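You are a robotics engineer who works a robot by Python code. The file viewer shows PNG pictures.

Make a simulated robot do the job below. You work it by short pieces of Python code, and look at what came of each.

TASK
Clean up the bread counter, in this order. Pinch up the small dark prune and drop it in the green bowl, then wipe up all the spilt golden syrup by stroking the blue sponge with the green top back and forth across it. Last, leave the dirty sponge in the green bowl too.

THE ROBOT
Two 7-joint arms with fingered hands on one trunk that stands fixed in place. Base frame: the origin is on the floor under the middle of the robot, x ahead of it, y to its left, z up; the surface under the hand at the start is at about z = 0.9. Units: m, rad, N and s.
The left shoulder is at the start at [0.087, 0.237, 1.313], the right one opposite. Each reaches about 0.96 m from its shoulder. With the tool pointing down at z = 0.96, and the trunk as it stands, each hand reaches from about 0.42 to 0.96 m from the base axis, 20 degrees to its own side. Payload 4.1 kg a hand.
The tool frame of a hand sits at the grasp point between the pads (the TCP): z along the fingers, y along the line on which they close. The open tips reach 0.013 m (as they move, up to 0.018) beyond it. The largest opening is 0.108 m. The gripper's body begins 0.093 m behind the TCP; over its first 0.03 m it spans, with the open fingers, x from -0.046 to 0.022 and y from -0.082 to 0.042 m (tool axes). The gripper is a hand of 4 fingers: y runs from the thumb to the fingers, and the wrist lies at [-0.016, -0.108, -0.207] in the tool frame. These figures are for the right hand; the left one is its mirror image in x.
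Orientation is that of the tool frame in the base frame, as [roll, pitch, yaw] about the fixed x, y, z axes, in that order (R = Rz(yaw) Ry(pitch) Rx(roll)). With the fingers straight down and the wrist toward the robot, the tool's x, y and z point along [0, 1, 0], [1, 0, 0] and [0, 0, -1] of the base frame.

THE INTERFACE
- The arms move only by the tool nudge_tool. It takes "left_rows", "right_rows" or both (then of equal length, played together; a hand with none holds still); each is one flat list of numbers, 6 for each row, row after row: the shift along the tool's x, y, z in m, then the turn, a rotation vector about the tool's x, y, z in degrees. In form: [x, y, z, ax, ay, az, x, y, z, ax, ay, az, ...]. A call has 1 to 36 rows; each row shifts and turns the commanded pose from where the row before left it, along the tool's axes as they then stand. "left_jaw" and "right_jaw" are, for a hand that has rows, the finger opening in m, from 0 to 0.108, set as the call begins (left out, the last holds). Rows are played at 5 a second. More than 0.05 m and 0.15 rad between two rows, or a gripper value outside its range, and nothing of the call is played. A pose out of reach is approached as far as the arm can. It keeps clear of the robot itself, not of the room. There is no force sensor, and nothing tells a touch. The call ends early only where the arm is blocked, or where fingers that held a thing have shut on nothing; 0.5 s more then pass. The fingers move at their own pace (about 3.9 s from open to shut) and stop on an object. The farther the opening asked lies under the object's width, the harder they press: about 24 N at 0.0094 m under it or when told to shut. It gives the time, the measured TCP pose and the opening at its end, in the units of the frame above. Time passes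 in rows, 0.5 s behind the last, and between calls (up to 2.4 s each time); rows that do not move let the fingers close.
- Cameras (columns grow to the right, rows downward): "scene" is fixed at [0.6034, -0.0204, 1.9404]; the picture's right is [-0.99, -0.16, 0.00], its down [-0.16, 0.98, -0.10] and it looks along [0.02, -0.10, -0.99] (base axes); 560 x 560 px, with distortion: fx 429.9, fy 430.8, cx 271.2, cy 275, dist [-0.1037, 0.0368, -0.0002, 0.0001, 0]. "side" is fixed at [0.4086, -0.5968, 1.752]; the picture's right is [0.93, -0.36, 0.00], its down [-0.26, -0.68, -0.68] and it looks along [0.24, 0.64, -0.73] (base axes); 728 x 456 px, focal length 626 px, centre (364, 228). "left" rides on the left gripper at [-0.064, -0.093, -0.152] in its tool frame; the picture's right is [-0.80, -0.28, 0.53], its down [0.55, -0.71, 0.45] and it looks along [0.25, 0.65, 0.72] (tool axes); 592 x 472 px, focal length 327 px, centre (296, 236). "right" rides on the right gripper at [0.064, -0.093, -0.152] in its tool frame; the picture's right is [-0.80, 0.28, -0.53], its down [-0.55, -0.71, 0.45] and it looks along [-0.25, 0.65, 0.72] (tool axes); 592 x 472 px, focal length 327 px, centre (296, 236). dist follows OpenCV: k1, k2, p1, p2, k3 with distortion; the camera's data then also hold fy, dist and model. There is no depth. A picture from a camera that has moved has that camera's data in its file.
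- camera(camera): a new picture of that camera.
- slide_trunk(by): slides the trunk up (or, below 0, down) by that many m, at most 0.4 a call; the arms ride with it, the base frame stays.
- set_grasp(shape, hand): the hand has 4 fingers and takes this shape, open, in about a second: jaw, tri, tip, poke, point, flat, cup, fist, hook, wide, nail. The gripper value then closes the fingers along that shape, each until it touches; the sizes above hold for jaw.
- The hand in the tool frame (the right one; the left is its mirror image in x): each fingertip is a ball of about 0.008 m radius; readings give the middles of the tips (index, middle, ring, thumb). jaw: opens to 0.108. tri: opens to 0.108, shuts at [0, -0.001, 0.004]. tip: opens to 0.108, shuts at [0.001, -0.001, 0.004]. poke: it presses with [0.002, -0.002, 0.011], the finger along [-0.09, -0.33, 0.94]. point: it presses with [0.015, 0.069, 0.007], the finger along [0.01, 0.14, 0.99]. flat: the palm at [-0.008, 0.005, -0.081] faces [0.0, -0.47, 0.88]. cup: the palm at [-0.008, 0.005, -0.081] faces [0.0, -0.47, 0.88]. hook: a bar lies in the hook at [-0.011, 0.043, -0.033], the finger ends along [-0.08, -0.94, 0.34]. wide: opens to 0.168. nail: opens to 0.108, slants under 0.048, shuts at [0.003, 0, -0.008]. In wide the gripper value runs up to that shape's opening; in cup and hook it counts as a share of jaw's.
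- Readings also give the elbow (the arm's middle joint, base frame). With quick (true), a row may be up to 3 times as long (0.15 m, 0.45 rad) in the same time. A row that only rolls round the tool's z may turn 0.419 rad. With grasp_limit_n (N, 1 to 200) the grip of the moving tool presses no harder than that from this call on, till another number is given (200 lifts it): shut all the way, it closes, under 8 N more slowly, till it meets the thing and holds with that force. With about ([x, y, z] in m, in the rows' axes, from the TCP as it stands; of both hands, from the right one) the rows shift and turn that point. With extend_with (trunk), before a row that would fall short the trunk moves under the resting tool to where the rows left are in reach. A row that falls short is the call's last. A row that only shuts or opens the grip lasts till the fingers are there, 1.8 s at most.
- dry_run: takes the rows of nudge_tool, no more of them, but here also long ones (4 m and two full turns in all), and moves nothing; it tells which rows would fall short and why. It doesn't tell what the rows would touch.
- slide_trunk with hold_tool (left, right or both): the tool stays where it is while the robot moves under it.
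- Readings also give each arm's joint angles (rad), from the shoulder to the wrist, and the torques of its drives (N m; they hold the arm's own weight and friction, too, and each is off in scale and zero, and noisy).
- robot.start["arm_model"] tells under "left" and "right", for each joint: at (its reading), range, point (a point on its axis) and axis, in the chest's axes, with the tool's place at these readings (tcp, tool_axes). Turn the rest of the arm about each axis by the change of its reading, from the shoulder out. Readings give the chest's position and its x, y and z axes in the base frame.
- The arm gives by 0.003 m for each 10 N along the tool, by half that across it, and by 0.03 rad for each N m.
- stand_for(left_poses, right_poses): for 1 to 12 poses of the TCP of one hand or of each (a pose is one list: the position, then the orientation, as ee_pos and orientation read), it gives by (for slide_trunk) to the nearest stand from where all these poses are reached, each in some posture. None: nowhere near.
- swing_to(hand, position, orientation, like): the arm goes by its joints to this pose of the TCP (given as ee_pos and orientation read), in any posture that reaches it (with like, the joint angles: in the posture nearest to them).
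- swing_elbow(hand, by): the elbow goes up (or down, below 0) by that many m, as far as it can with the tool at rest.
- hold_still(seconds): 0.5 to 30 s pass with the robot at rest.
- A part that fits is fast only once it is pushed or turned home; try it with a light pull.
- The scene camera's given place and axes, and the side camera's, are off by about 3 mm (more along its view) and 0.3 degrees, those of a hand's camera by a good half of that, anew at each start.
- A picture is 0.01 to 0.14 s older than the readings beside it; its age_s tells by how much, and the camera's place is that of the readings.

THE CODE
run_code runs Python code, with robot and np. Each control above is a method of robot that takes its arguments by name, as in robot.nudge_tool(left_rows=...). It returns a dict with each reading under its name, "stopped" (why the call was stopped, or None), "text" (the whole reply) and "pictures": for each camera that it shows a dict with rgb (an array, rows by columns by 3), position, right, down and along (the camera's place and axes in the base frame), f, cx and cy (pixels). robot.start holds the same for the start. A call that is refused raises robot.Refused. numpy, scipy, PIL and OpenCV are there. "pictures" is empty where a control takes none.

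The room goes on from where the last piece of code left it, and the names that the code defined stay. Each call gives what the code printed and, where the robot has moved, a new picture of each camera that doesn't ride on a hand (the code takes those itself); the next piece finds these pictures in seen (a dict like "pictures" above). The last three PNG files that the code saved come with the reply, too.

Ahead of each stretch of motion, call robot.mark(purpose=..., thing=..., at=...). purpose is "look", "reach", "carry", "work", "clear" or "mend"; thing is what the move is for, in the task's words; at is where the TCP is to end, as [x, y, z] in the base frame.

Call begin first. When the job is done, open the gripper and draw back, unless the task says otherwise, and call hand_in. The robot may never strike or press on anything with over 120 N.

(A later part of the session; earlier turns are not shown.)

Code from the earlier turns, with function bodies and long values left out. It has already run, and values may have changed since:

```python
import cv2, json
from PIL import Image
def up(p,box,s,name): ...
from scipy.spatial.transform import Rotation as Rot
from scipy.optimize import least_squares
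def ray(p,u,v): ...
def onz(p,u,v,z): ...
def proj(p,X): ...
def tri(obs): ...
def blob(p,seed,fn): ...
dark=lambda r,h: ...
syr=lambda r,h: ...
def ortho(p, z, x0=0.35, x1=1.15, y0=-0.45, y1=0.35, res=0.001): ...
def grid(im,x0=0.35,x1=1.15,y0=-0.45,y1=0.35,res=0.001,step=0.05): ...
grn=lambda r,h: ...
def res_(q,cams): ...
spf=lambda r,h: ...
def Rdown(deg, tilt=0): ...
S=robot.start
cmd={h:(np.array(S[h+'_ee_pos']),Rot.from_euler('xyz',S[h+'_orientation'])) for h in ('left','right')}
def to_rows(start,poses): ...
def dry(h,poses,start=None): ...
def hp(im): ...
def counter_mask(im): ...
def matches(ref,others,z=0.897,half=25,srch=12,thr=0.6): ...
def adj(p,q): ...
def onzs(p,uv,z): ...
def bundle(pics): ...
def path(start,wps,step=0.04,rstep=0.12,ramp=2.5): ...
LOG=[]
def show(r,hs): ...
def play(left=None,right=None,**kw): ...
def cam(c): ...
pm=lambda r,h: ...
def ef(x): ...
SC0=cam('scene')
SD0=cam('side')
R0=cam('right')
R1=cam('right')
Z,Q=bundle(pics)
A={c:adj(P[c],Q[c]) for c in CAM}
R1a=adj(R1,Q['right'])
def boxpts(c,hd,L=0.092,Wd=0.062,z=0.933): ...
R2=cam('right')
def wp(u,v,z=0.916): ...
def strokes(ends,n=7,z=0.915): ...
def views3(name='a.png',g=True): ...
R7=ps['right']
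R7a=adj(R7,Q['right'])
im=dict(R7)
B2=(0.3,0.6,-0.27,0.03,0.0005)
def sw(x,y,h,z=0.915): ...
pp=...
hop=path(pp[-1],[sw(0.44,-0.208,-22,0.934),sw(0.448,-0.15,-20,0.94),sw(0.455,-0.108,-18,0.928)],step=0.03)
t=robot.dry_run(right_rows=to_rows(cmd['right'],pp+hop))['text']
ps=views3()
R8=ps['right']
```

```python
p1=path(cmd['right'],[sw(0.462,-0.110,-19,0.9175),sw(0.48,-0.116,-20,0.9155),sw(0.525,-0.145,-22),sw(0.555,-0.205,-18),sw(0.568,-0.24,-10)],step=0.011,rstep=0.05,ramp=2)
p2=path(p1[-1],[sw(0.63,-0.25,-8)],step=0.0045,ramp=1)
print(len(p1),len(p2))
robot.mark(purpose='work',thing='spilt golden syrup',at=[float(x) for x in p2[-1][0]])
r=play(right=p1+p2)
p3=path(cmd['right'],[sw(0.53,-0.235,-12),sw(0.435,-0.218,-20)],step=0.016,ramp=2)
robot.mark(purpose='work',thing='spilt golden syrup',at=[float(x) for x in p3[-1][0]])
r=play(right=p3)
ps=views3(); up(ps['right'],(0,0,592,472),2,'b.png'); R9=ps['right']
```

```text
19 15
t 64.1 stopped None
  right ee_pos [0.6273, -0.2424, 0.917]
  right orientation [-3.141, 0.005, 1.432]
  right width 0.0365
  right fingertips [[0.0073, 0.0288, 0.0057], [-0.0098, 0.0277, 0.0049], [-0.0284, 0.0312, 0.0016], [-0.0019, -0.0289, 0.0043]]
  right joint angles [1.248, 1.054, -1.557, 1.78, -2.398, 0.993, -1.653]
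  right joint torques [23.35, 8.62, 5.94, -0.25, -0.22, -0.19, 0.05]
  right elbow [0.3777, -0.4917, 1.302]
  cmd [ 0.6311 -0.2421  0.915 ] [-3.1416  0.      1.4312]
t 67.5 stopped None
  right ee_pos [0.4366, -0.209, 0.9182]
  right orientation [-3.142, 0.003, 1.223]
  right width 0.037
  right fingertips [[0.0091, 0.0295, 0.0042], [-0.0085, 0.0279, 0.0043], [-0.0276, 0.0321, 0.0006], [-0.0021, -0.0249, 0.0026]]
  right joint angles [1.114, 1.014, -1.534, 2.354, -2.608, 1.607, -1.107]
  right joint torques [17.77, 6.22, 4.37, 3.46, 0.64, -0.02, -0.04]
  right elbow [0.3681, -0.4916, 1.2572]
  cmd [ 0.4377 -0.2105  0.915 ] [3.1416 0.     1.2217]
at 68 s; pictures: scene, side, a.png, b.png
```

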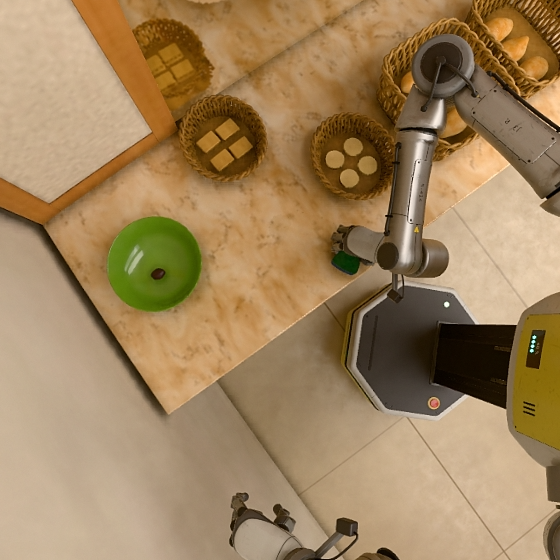

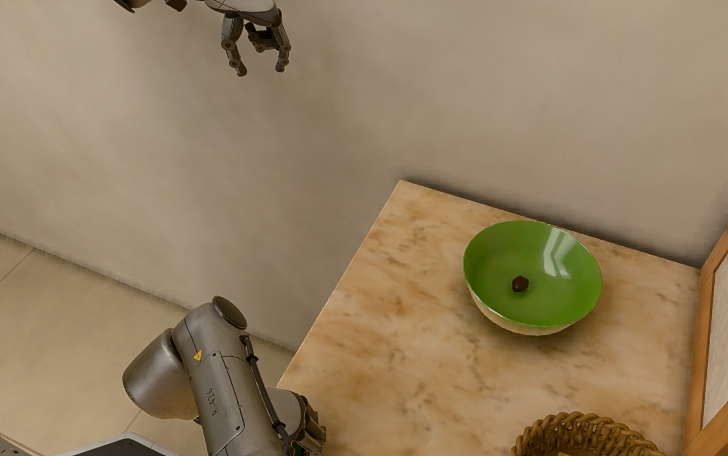

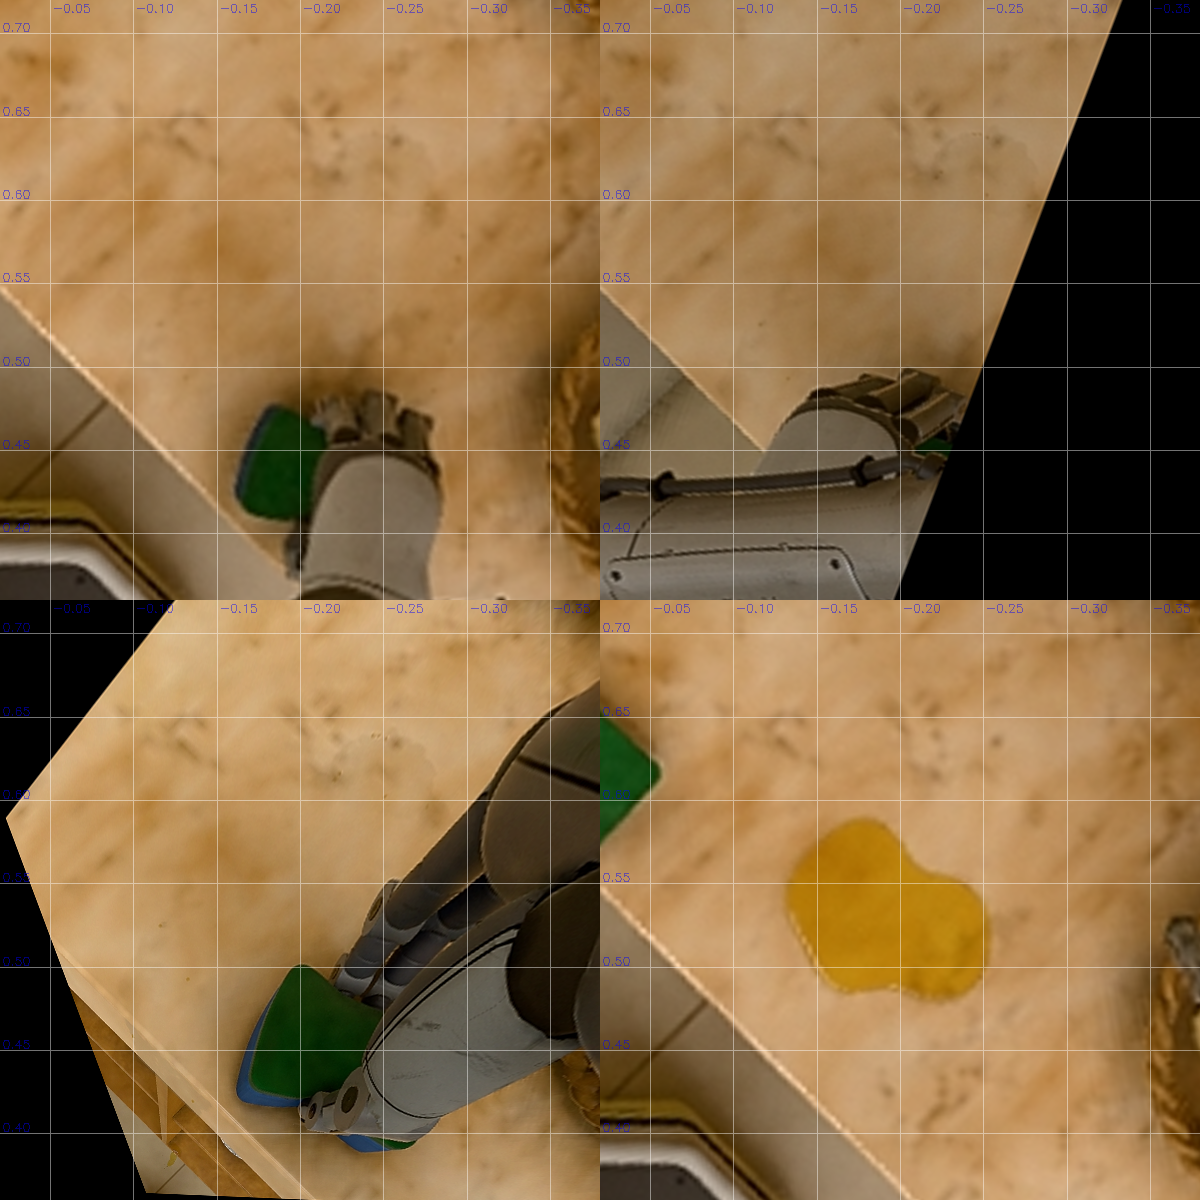

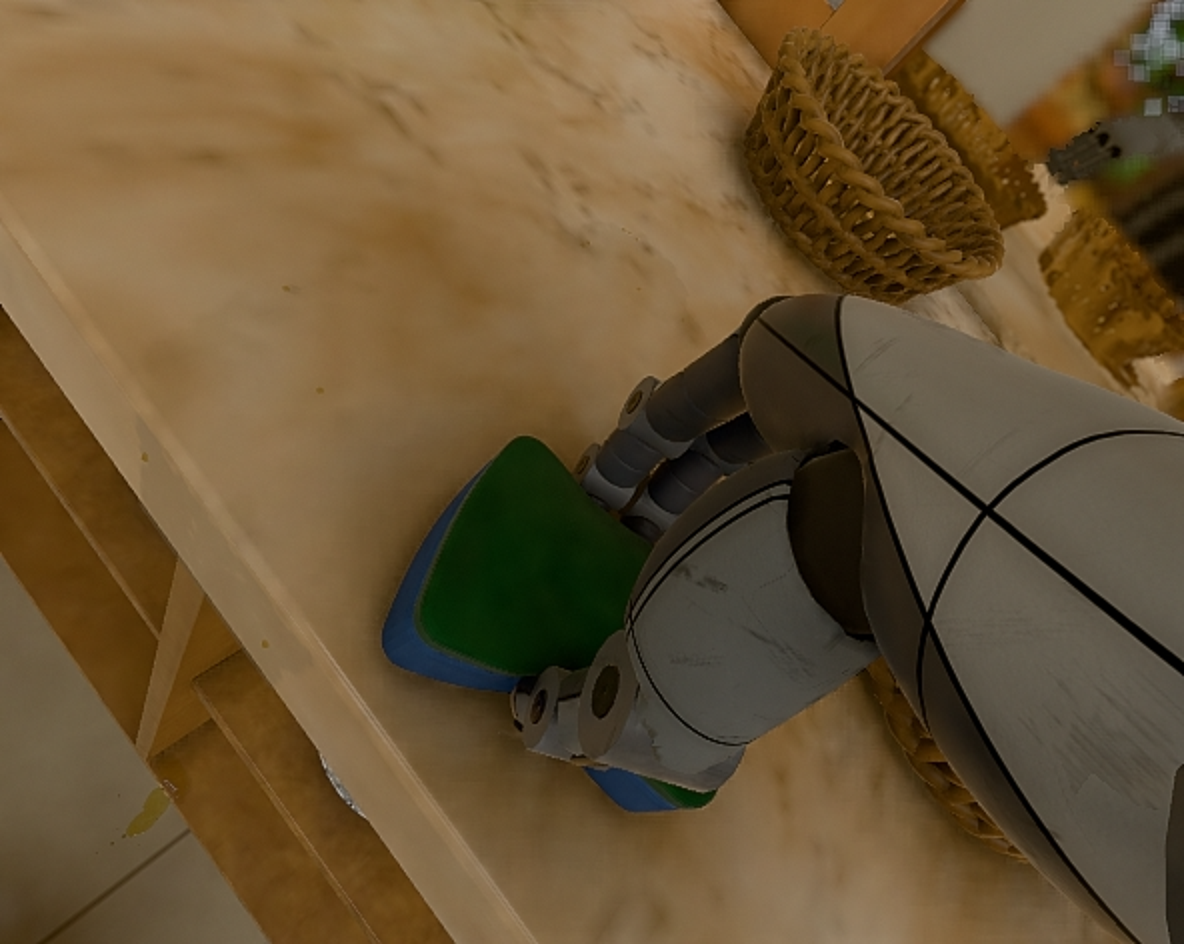

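```python
def br(p,g=1.8):
    p=dict(p); p['rgb']=np.clip(p['rgb']*g,0,255).astype(np.uint8); return p
def crop(p,box,s): 
    im=Image.fromarray(p['rgb']).crop(box); return np.array(im.resize((im.width*s,im.height*s),Image.BICUBIC))
Image.fromarray(np.hstack([crop(br(R7),(85,305,175,415),6),crop(br(R8),(95,335,185,445),6),crop(br(R9),(45,320,135,430),6)])).save('a.png')
up(SC0,(320,240,560,480),5,'b.png')
up(SD0,(0,300,300,456),4,'c.png')
for nm,p,a,b in (('floor',R9,(73,410),(62,400)),('puddle',R0,(115,310),(115,250)),('drop',R7,(228,180),(245,180))):
    print(nm,p['rgb'][a[1]-1:a[1]+2,a[0]-1:a[0]+2].mean((0,1)),p['rgb'][b[1]-1:b[1]+2,b[0]-1:b[0]+2].mean((0,1)))
```

```text
floor [99.3333 78.8889 23.8889] [104.1111  87.5556  63.1111]
puddle [152.3333 108.2222   7.4444] [159.1111 125.6667  82.8889]
drop [128.1111  86.7778   3.1111] [136.5556 110.6667  74.2222]
at 68 s; pictures: a.png, b.png, c.png
```

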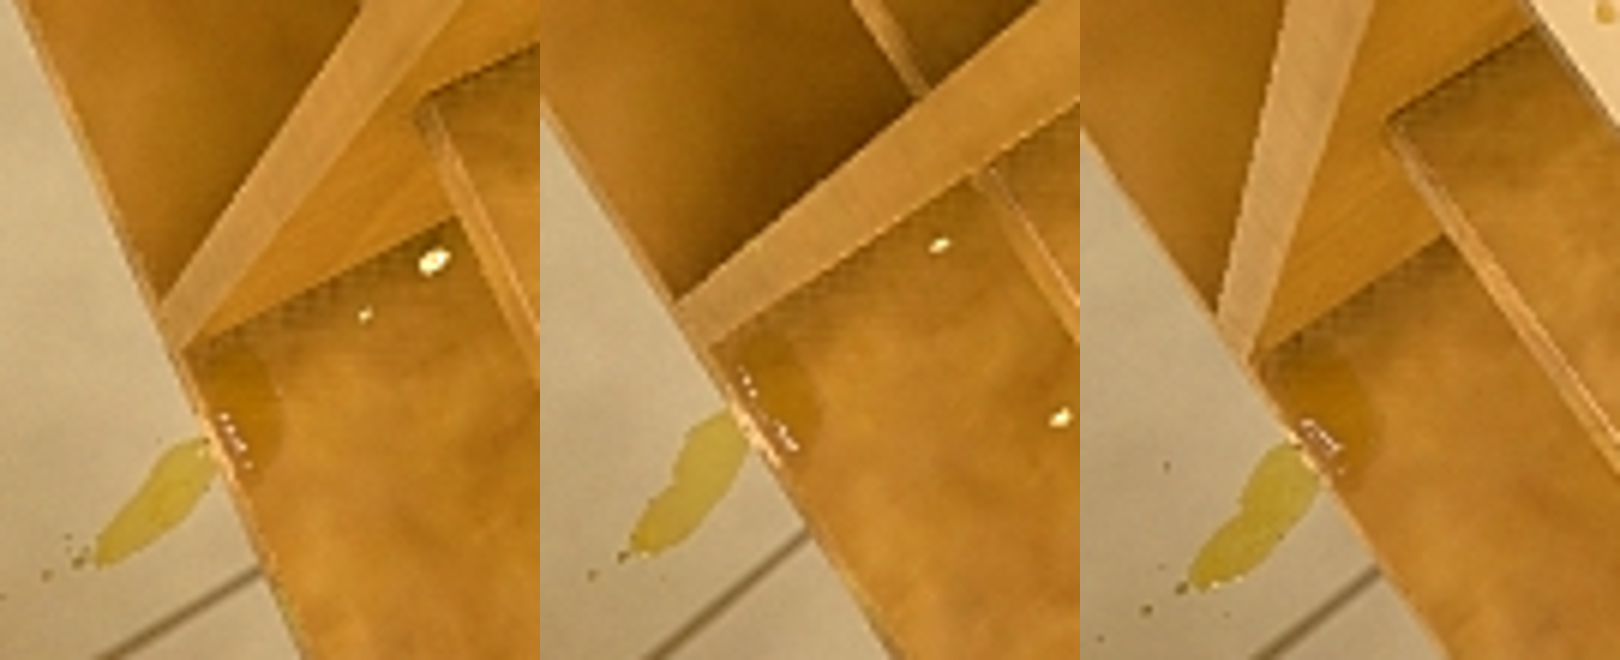

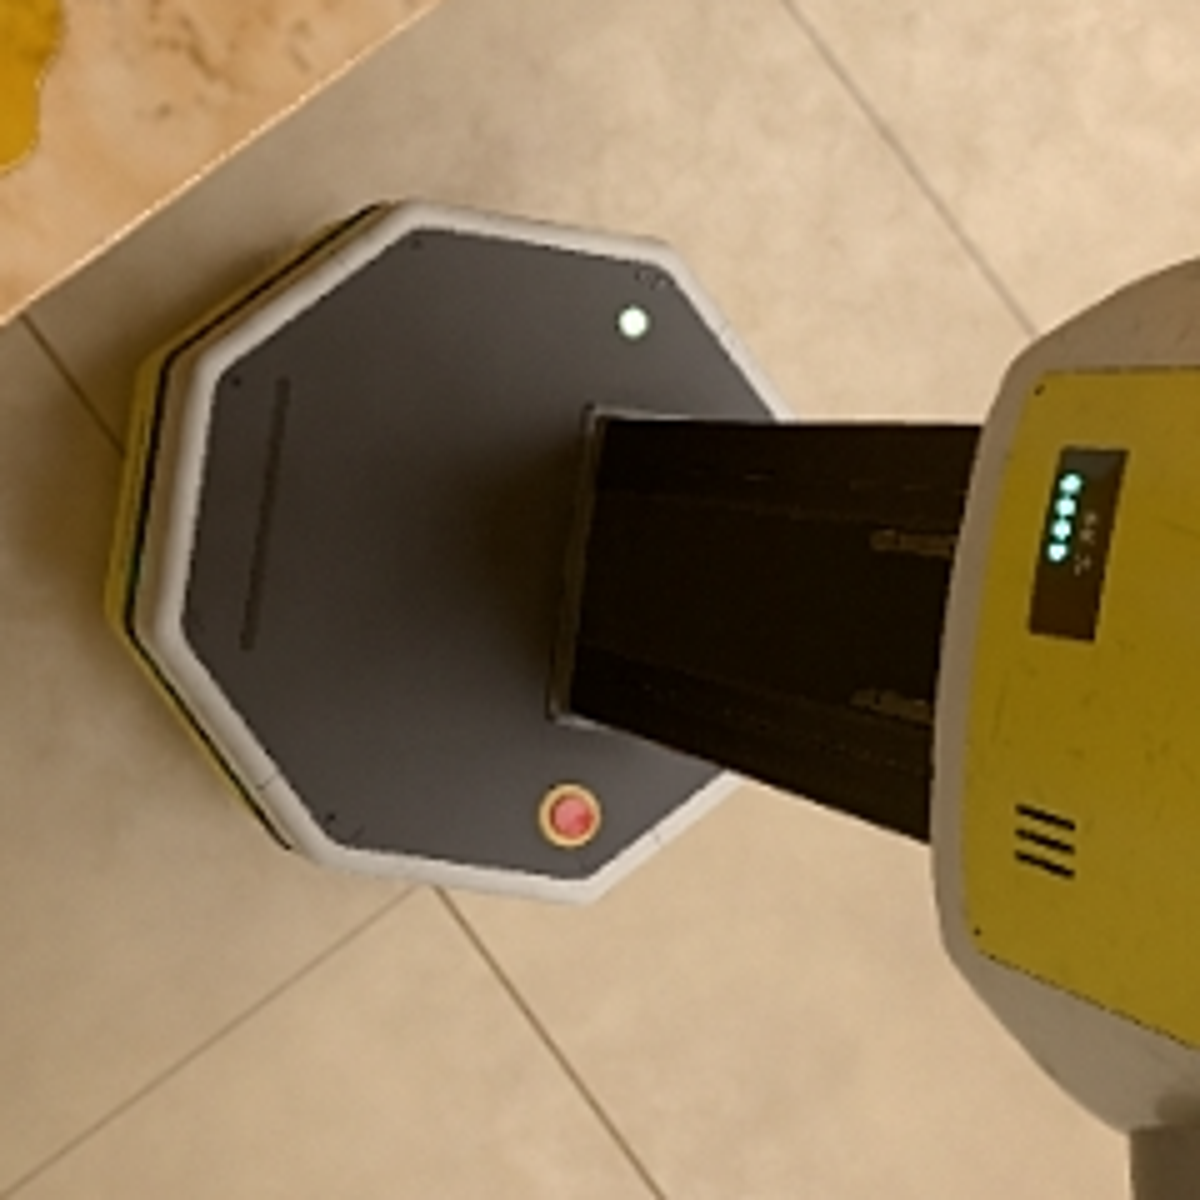

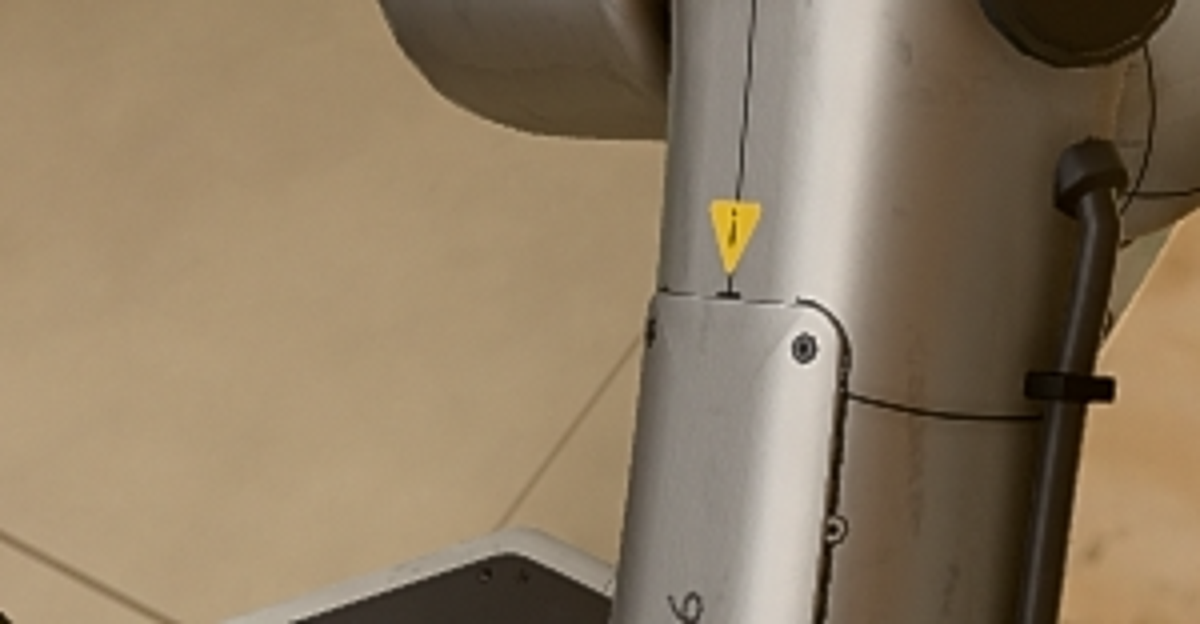

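```python
R8a=adj(R8,Q['right']);R9a=adj(R9,Q['right']);R2a=adj(R2,Q['right'])
e1=onz(A['scene'],90+316/4,190+897/4,0.9); e2=onz(A['scene'],320+438/5,240,0.9)
Tt=(e1-e2)/np.linalg.norm(e1-e2); Ee=np.array([Tt[1],-Tt[0],0]); print('T',Tt,'E',Ee,'edge',e1@Ee,'corner t',e1@Tt, np.degrees(np.arctan2(Ee[1],Ee[0])))
def et(X): X=np.array(X); return np.stack([X@Ee,X@Tt,X[...,2]],-1)
def xyz(e,t,z): return Ee*e+Tt*t+np.array([0,0,z])
def T3(nm,obs): X,err=tri(obs); print(nm,X,'etz',et(X),err); return X
c7=lambda u,v:(R7a,85+u/6,305+v/6); c8=lambda u,v:(R8a,95+(u-540)/6,335+v/6); c9=lambda u,v:(R9a,45+(u-1080)/6,320+v/6)
T3('div right foot',[c7(185,348),c8(705,346),c9(1250,360),(R1a,337/2,890/2)])
T3('div right foot',[c7(185,348),c8(705,346),c9(1250,360)])
T3('div left foot',[c7(160,305),c8(675,303),c9(1217,318),(R1a,328/2,884/2)])
T3('div left foot',[c7(160,305),c8(675,303),c9(1217,318)])
T3('mid shelf',[c7(422,100),c8(985,168),c9(1390,118)])
T3('floor speck',[c7(47,575),c8(592,575),c9(1146,610)])
T3('base top',[(A['scene'],320+184/5,240+638/5),(A['side'],512/4,300+551/4)])
T3('left foot',[(R7a,95/2,418/2),(R8a,49/2,482/2),(A['left'],468,342)])
for z in (0.05,0.15,0.25,0.3):
    print(z,[onz(A['scene'],320+u/5,240+v/5,z)[:2] for u,v in ((135,370),(106,610),(195,365),(155,640),(395,200),(665,243))])
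print('floor patch',[et(onz(*c9(u,v),0))[:2] for u,v in ((1190,585),(1240,570),(1240,500),(1285,445),(1320,485))])
print([et(onz(*c7(u,v),0))[:2] for u,v in ((97,562),(160,455),(200,437),(217,470),(170,530))])
up(br(R1),(0,270,330,472),4,'a.png');up(br(R8),(0,0,300,472),3,'b.png')
```

```text
T [0.7057 0.7085 0.    ] E [ 0.7085 -0.7057  0.    ] edge 0.4012889005878881 corner t 0.7354335349844152 -44.88572754849103
div right foot [ 0.4929 -0.1227  0.0745] etz [0.4359 0.2609 0.0745] [0.002, 0.0014, 0.0002, 0.0022]
div right foot [ 0.4907 -0.1224  0.0934] etz [0.434  0.2595 0.0934] [0.0008, 0.0007, 0.0003]
div left foot [ 0.5051 -0.1069  0.0919] etz [0.4333 0.2807 0.0919] [0.0004, 0.0007, 0.0005, 0.0009]
div left foot [ 0.5058 -0.1069  0.086 ] etz [0.4338 0.2812 0.086 ] [0.0004, 0.0001, 0.0005]
mid shelf [ 0.4983 -0.1338  0.4913] etz [0.4475 0.2569 0.4913] [0.0006, 0.0004, 0.0006]
floor speck [ 0.4102 -0.1154 -0.0195] etz [ 0.372   0.2077 -0.0195] [0.0001, 0.0004, 0.0005]
base top [0.2245 0.0888 0.5126] etz [0.0963 0.2213 0.5126] [0.0695, 0.0695]
left foot [0.8155 0.2011 0.1062] etz [0.4359 0.718  0.1062] [0.0049, 0.0043, 0.009]
0.05 [array([ 0.2727, -0.1019]), array([0.267, 0.108]), array([ 0.2209, -0.1146]), array([0.2207, 0.1269]), array([ 0.0639, -0.2874]), array([-0.1853, -0.2887])]
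0.15 [array([ 0.2902, -0.0977]), array([0.2848, 0.1011]), array([ 0.2411, -0.1097]), array([0.2409, 0.1191]), array([ 0.0925, -0.2733]), array([-0.1436, -0.2746])]
0.25 [array([ 0.3077, -0.0934]), array([0.3025, 0.0942]), array([ 0.2613, -0.1048]), array([0.2612, 0.1112]), array([ 0.121 , -0.2592]), array([-0.1018, -0.2604])]
0.3 [array([ 0.3164, -0.0913]), array([0.3114, 0.0908]), array([ 0.2714, -0.1023]), array([0.2713, 0.1072]), array([ 0.1353, -0.2522]), array([-0.0809, -0.2533])]
floor patch [array([0.3862, 0.2046]), array([0.4013, 0.1975]), array([0.4137, 0.2209]), array([0.4357, 0.2288]), array([0.4376, 0.2064])]
[array([0.3882, 0.2017]), array([0.4245, 0.2299]), array([0.4411, 0.2286]), array([0.442 , 0.2118]), array([0.4169, 0.1984])]
at 68 s; pictures: a.png, b.png
```

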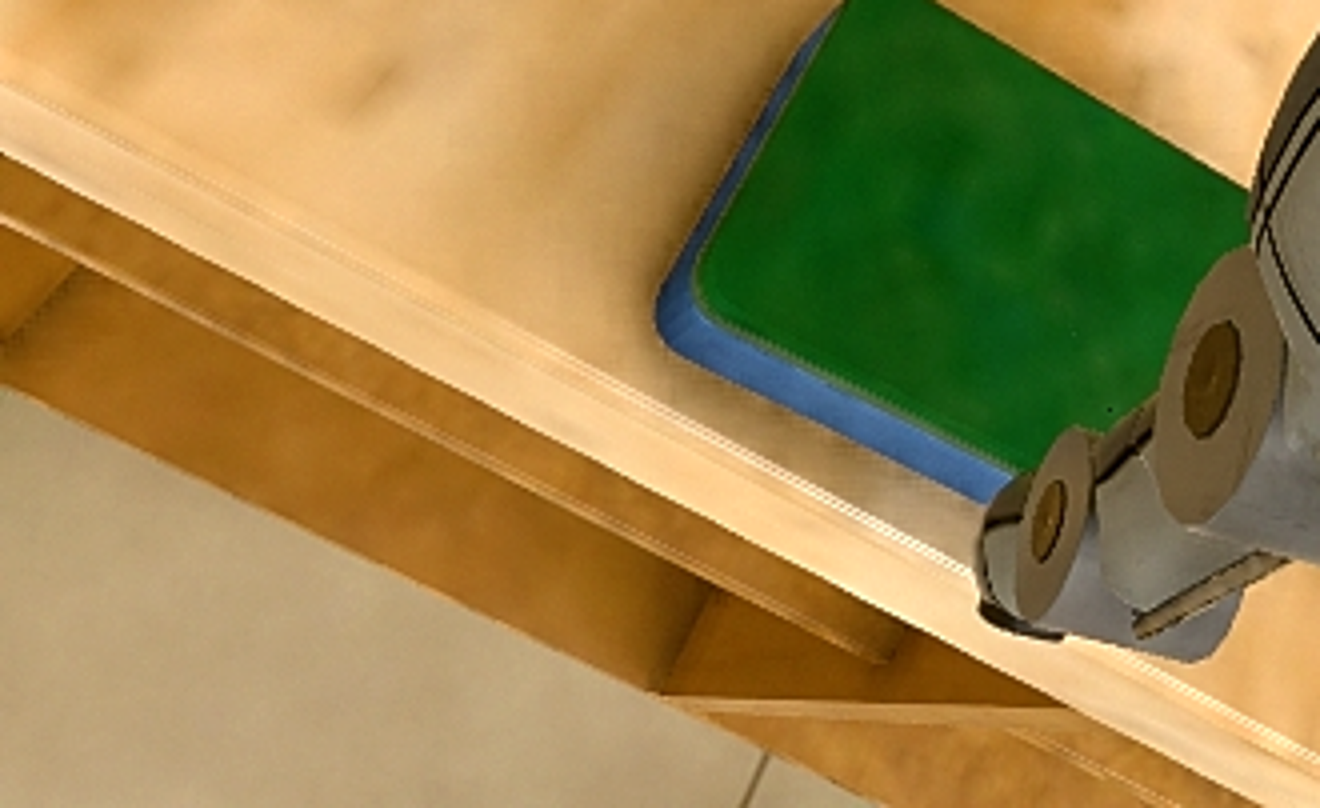

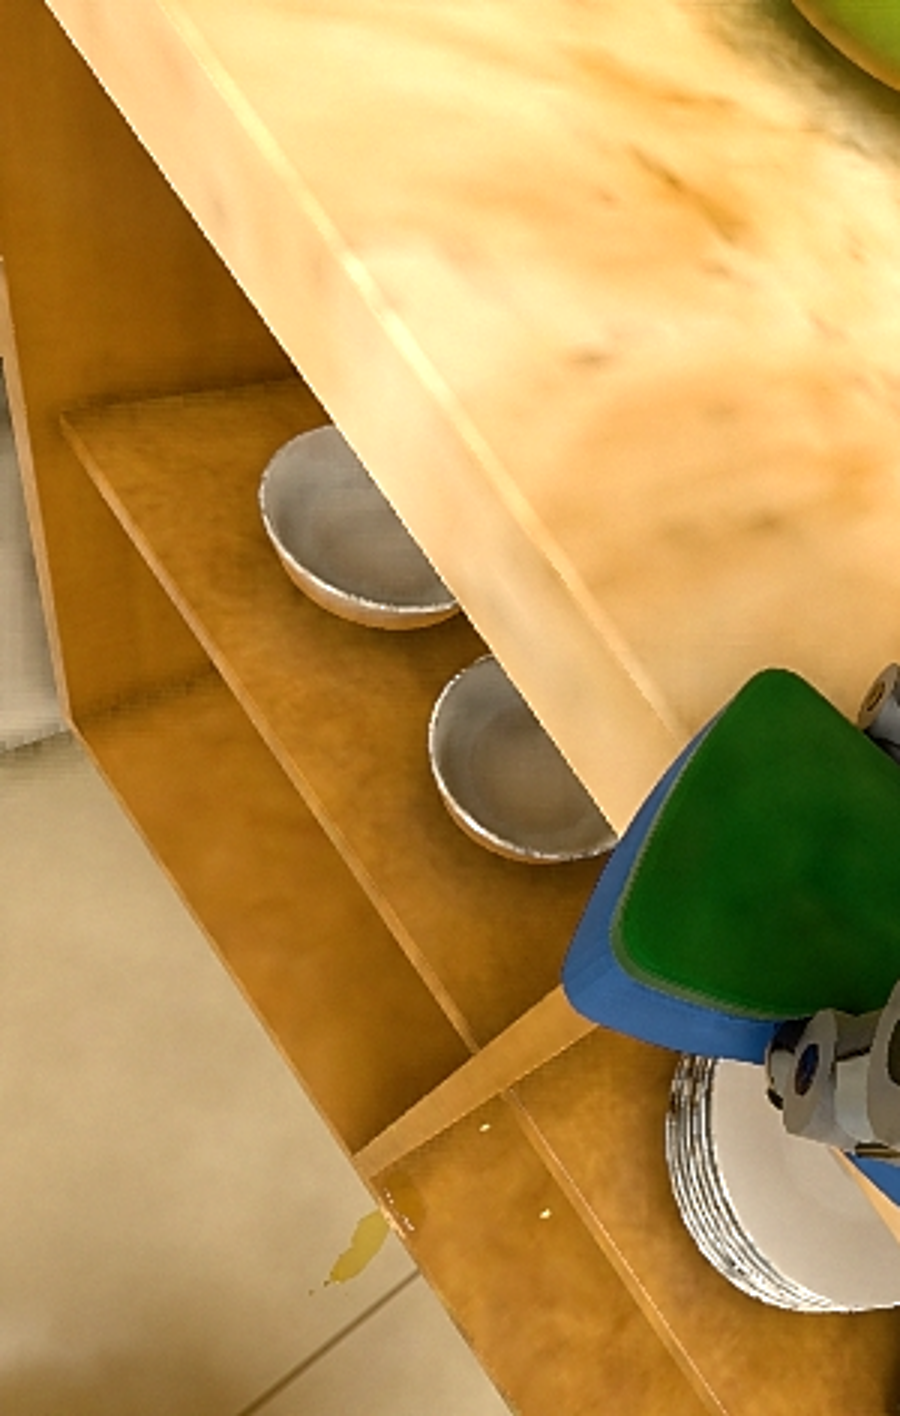

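```python
AM=S['arm_model']
def fk(h,q,cz=1.304):
    m=AM[h]; R=np.eye(3); p=np.zeros(3); pts=[];axs=[]
    for i in range(7):
        a=np.array(m['axis'][i]); a=a/np.linalg.norm(a); c=np.array(m['point'][i])
        pts.append(R@c+p); axs.append(R@a)
        Ri=cv2.Rodrigues(a*(q[i]-m['at'][i]))[0]
        p=p+R@(c-Ri@c); R=R@Ri
    C=np.array([[1,0,0.004],[0,1,0],[-0.004,0,1]]); o=np.array([0.006,0,cz])
    return C@(R@np.array(m['tcp'])+p)+o, C@R@np.array(m['tool_axes']).T, np.array(pts)@C.T+o, np.array(axs)@C.T
def ik(h,pos,R,cz,q0,reg=1e-3):
    lo,hi=np.array(AM[h]['range']).T; Rm=R.as_matrix()
    def f(q):
        p,M,_,_=fk(h,q,cz); return np.r_[p-pos,0.3*cv2.Rodrigues(M@Rm.T)[0].ravel(),reg*(q-q0)]
    s=least_squares(f,np.clip(q0,lo+.02,hi-.02),bounds=(lo,hi),max_nfev=60); return s.x,np.linalg.norm(s.fun[:6])
q=np.array(r['right_joint angles']); p,M,pts,axs=fk('right',q,r['chest position'][2]); print(p,r['right_ee_pos'],pts[3],r['right_elbow']); print(M); print(et(pts))
ims=[]
for c in ('scene','side'):
    pc=adj(ps[c],Q[c]); im=cv2.resize(pc['rgb'],None,fx=2,fy=2)
    uv=(proj(pc,np.vstack([pts,p]))*2).astype(np.int32); cv2.polylines(im,[uv],False,(255,0,0),1)
    for i in (1,3,5):
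        cv2.circle(im,tuple(int(x) for x in uv[i]),int(2*pc['f']*0.05/((pts[i]-pc['position'])@pc['along'])),(0,255,0),1)
        w=(proj(pc,pts[i]+0.1*axs[i])[0]*2).astype(int); cv2.line(im,tuple(int(x) for x in uv[i]),tuple(int(x) for x in w),(0,0,255),2)
    Image.fromarray(im).save(c+'_m.png')
rng=np.random.default_rng(0); lo,hi=np.array(AM['right']['range']).T
for nm,pos,hh in (('floor',xyz(0.385,0.215,0.017),45),('shelf',xyz(0.445,0.215,0.107),-45)):
  for cz in (0.85,0.7):
    sol=[]
    for k in range(40):
        q,e=ik('right',pos,Rdown(hh),cz,rng.uniform(lo,hi),1e-4)
        if e<1e-3: sol.append((et(fk('right',q,cz)[2][3]),q,np.minimum(q-lo,hi-q).min()))
    sol.sort(key=lambda s:s[0][0]); print(nm,cz,len(sol))
    for s_ in sol[::max(1,len(sol)//8)]: print('   elbow',np.round(s_[0],2),np.round(s_[1],2),round(s_[2],2))
```

```text
[ 0.4356 -0.2081  0.9195] [0.4366, -0.209, 0.9182] [ 0.3694 -0.4922  1.2548] [0.3681, -0.4916, 1.2572]
[[ 0.3406  0.9402  0.0033]
 [ 0.9402 -0.3406 -0.003 ]
 [-0.0017  0.0042 -1.    ]]
[[ 0.1671 -0.0669  1.3056]
 [ 0.2303 -0.1027  1.3173]
 [ 0.3442 -0.1066  1.3029]
 [ 0.6091 -0.088   1.2548]
 [ 0.5546 -0.0004  1.2158]
 [ 0.3633  0.0995  1.126 ]
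 [ 0.3935  0.1135  1.0822]]
floor 0.85 22
   elbow [ 0.24 -0.05  0.47] [ 0.1  -0.11  0.38  0.56 -2.17  0.54  1.15] 0.29
   elbow [ 0.27 -0.09  0.47] [ 0.07  0.09 -0.52  0.92  0.69 -0.38 -0.78] 0.49
   elbow [ 0.29 -0.08  0.47] [ 0.12  0.09 -0.37  0.53 -1.5   0.33  1.26] 0.49
   elbow [ 0.31 -0.1   0.48] [ 0.13  0.19 -0.84  0.9   0.59 -0.23 -0.38] 0.6
   elbow [ 0.32 -0.09  0.48] [ 0.18  0.2  -0.9   0.59 -0.81  0.15  1.09] 0.55
   elbow [ 0.32 -0.1   0.48] [ 0.17  0.24 -1.02  0.86  0.39 -0.13  0.  ] 0.64
   elbow [0.34 0.1  0.55] [ 0.78 -0.15  2.56  0.65 -0.45 -0.72 -2.6 ] 0.01
   elbow [ 0.42 -0.01  0.53] [ 0.58  0.29 -1.84  0.57 -2.1  -0.21 -2.89] 0.12
   elbow [ 0.42 -0.03  0.53] [ 0.51  0.33 -1.51  0.68 -2.8  -0.05 -2.5 ] 0.06
   elbow [ 0.42 -0.04  0.53] [ 0.51  0.33 -1.49  0.7  -2.86 -0.04 -2.45] 0.0
   elbow [ 0.43 -0.02  0.54] [ 0.59  0.33 -1.75  0.91  2.56  0.22 -1.36] 0.3
floor 0.7 25
   elbow [ 0.16 -0.11  0.32] [-0.18 -0.12 -0.16  1.61  0.33 -0.98 -0.85] 0.28
   elbow [ 0.23 -0.17  0.32] [-0.14  0.15 -0.47  1.62  0.36 -0.83 -0.48] 0.55
   elbow [ 0.4  -0.19  0.37] [ 0.13  0.55 -0.76  1.42 -2.41  0.53  2.83] 0.17
   elbow [ 0.46 -0.17  0.4 ] [ 0.34  0.67 -1.42  1.54 -0.14 -0.44  0.98] 0.98
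   elbow [ 0.47 -0.16  0.41] [ 0.35  0.67 -1.11  1.45 -2.58  0.43 -2.96] 0.05
   elbow [ 0.51 -0.13  0.44] [ 0.53  0.7  -1.37  1.5  -2.8   0.42 -2.51] 0.06
   elbow [ 0.52 -0.11  0.45] [ 0.57  0.71 -1.43  1.51 -2.86  0.42 -2.39] 0.0
   elbow [0.53 0.06 0.53] [ 1.08  0.47 -2.25  1.62  2.84  0.67 -1.1 ] 0.02
   elbow [ 0.54 -0.04  0.49] [ 0.86  0.63 -2.18  1.42 -0.71 -0.51  2.21] 0.38
shelf 0.85 20
   elbow [ 0.14 -0.01  0.49] [-0.05 -0.38  0.29  1.34  2.24  0.72 -2.24] 0.02
   elbow [ 0.15 -0.01  0.49] [-0.02 -0.34  0.07  0.96 -1.25 -0.73  1.52] 0.06
   elbow [ 0.18 -0.05  0.48] [-0.02 -0.19 -0.24  0.98 -1.01 -0.88  1.62] 0.21
   elbow [ 0.19 -0.07  0.47] [-0.04 -0.13 -0.09  1.32  2.39  0.95 -1.97] 0.27
   elbow [ 0.27 -0.09  0.47] [ 0.1   0.11 -0.81  1.05 -0.56 -1.14  1.89] 0.51
   elbow [ 0.36 -0.08  0.49] [ 0.3   0.3  -1.29  1.13 -0.2  -1.27  2.19] 0.7
   elbow [0.43 0.13 0.63] [ 1.02  0.1  -2.36  1.01 -2.33  1.   -0.41] 0.2
   elbow [0.45 0.08 0.6 ] [ 0.89  0.24 -2.02  1.06 -2.59  1.14 -0.59] 0.28
   elbow [0.45 0.02 0.57] [ 0.71  0.34 -1.65  1.12 -2.86  1.25 -0.82] 0.0
   elbow [0.46 0.02 0.57] [ 0.73  0.34 -1.68  1.11 -2.84  1.24 -0.8 ] 0.03
shelf 0.7 25
   elbow [ 0.1  -0.03  0.35] [-0.17 -0.39 -0.17  1.55 -0.96 -1.08  1.07] 0.01
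   elbow [ 0.22 -0.11  0.32] [-0.06  0.04 -0.6   1.61 -0.64 -1.43  1.43] 0.44
   elbow [ 0.36 -0.14  0.34] [ 0.14  0.35 -0.64  1.8   2.86  1.63 -1.69] 0.0
   elbow [0.45 0.2  0.63] [ 1.45  0.13 -2.49  1.56 -2.17  1.04 -0.13] 0.08
   elbow [0.5  0.16 0.61] [ 1.37  0.28 -2.57  1.87  0.67 -1.2  -3.  ] 0.0
   elbow [ 0.52 -0.04  0.47] [ 0.73  0.59 -1.41  1.7  -2.85  1.63 -0.95] 0.02
   elbow [0.52 0.1  0.57] [ 1.2   0.42 -2.05  1.61 -2.44  1.36 -0.45] 0.42
   elbow [0.53 0.08 0.56] [ 1.14  0.46 -1.98  1.62 -2.49  1.4  -0.51] 0.37
   elbow [0.54 0.   0.51] [ 0.93  0.57 -1.99  1.84  0.4  -1.56  2.75] 0.25
at 68 s; pictures: scene_m.png, side_m.png
```

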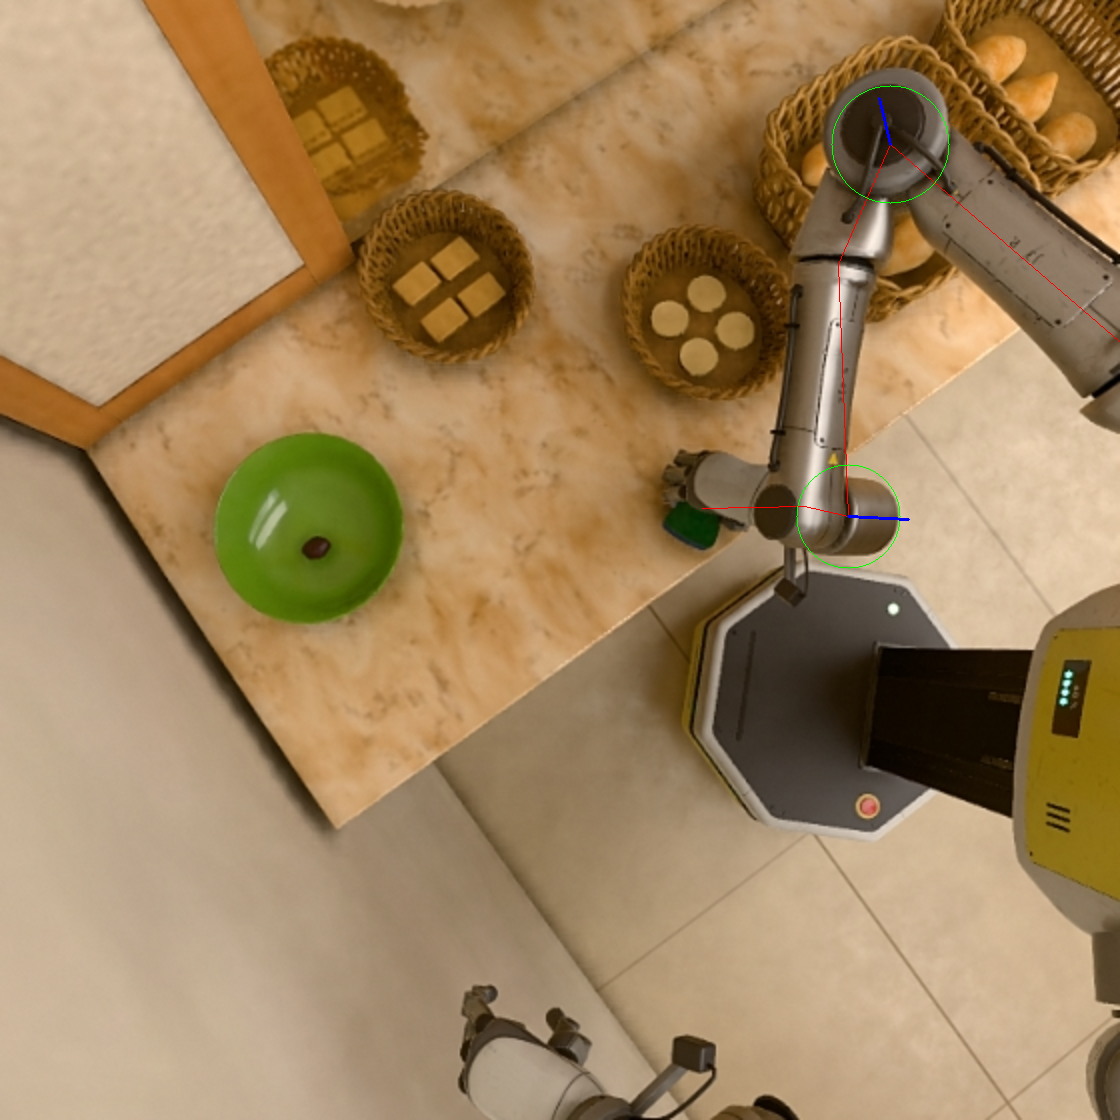

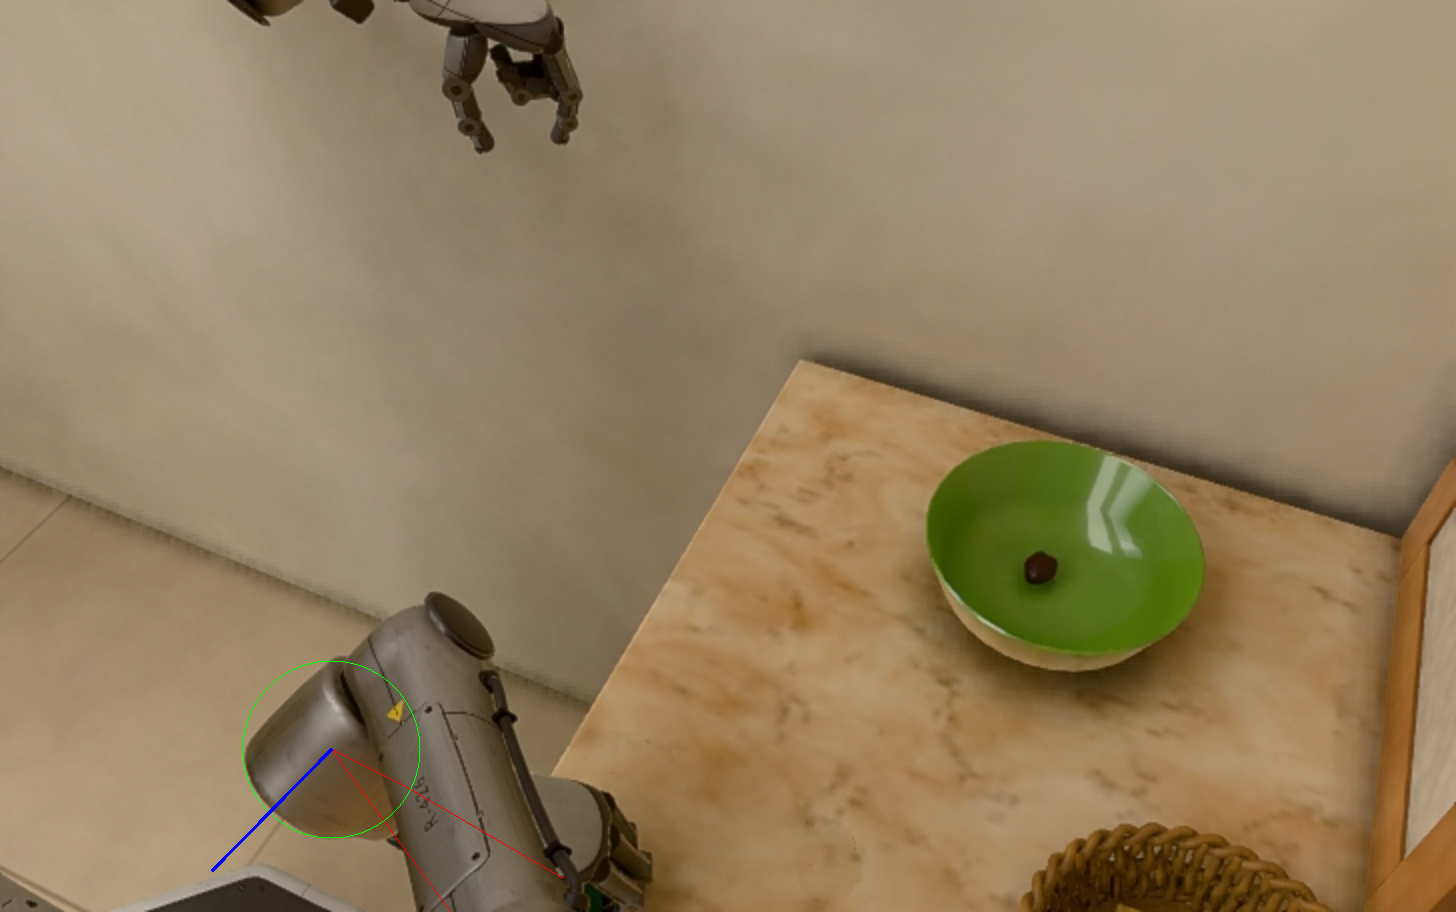

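```python
def jac(h,q,cz):
    p,M,pts,axs=fk(h,q,cz); return p,M,np.vstack([np.cross(axs,p-pts).T,axs.T])
def track(h,q,poses,cz,W=np.ones(7),sub=6):
    q=np.array(q,float);out=[]
    for pos,R in poses:
        Rm=R.as_matrix()
        for k in range(sub+2):
            p,M,J=jac(h,q,cz); e=np.r_[pos-p,cv2.Rodrigues(Rm@M.T)[0].ravel()]/max(1,sub-k)
            Jw=J/W; q=q+(Jw.T@np.linalg.solve(Jw@Jw.T+1e-5*np.eye(6),e))/W
        out.append(q.copy())
    return np.array(out)
seq=[S]+LOG
for h in ('left','right'):
    for a,b in zip(seq[:-1],seq[1:]):
        qa,qb=np.array(a[h+'_joint angles']),np.array(b[h+'_joint angles'])
        if np.abs(qa-qb).max()<0.05: continue
        pa,Ma,_,_=fk(h,qa);pb,Mb,ptb,_=fk(h,qb)
        qs=track(h,qa,path((pa,Rot.from_matrix(Ma)),[(pb,Rot.from_matrix(Mb))]),1.304)
        print(h,b['time'],'act',np.round(qb,2),'pred',np.round(qs[-1],2),'d elbow',np.round(ptb[3]-fk(h,qs[-1])[2][3],3),b['chest position'][2])
```

```text
left 3.9 act [ 1.04  0.41 -0.99  1.32  0.43 -1.72  1.7 ] pred [ 1.04  0.41 -0.99  1.32  0.43 -1.72  1.7 ] d elbow [0.    0.    0.001] 1.3036
left 5.4 act [ 1.    0.37 -1.05  1.2   0.4  -1.59  1.73] pred [ 0.99  0.37 -1.05  1.2   0.39 -1.59  1.72] d elbow [0. 0. 0.] 1.3038
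left 8.1 act [ 0.99  0.29 -1.09  1.28  0.37 -1.71  1.83] pred [ 0.98  0.28 -1.07  1.28  0.36 -1.71  1.82] d elbow [0.001 0.001 0.002] 1.3037
left 14.5 act [ 1.19  0.14 -1.28  0.75  0.43 -0.55  1.04] pred [ 1.22  0.16 -1.37  0.76  0.46 -0.53  1.12] d elbow [-0.004 -0.004 -0.009] 1.3045
left 20.1 act [ 1.04  1.49 -0.89  2.38  1.12 -1.23  1.1 ] pred [ 1.05  1.49 -0.9   2.38  1.12 -1.23  1.1 ] d elbow [ 0.     0.    -0.001] 1.3049
right 23.7 act [ 1.45  0.39 -1.41  1.42 -2.2   1.72 -1.07] pred [ 1.07  0.27 -0.86  1.51 -2.79  2.04 -1.46] d elbow [0.039 0.003 0.137] 1.3038
right 25.4 act [ 1.36  0.34 -1.46  1.35 -2.28  1.65 -1.05] pred [ 1.37  0.34 -1.47  1.35 -2.28  1.64 -1.05] d elbow [-0.    -0.001 -0.002] 1.3041
right 34.1 act [ 1.32  0.91 -1.59  1.81 -2.41  1.14 -1.48] pred [ 1.32  0.91 -1.6   1.81 -2.41  1.14 -1.48] d elbow [-0.001 -0.001 -0.002] 1.3055
right 42.4 act [ 1.2   0.85 -1.62  2.45 -2.61  1.7  -1.05] pred [ 1.2   0.85 -1.62  2.45 -2.61  1.7  -1.05] d elbow [0. 0. 0.] 1.3055
right 48.6 act [ 1.25  1.08 -1.59  2.   -2.48  1.13 -1.48] pred [ 1.3   1.07 -1.65  2.   -2.48  1.1  -1.44] d elbow [-0.006 -0.006 -0.011] 1.3043
right 56.4 act [ 1.22  0.71 -1.5   2.21 -2.5   1.74 -1.05] pred [ 1.22  0.71 -1.51  2.21 -2.5   1.73 -1.05] d elbow [-0.001 -0.001 -0.002] 1.3051
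right 64.1 act [ 1.25  1.05 -1.56  1.78 -2.4   0.99 -1.65] pred [ 1.25  1.05 -1.57  1.78 -2.4   0.99 -1.65] d elbow [-0.001 -0.001 -0.002] 1.305
right 67.5 act [ 1.11  1.01 -1.53  2.35 -2.61  1.61 -1.11] pred [ 1.12  1.01 -1.54  2.35 -2.61  1.6  -1.1 ] d elbow [-0.001 -0.001 -0.001] 1.3053
at 68 s; pictures: none, as the robot has not moved
```

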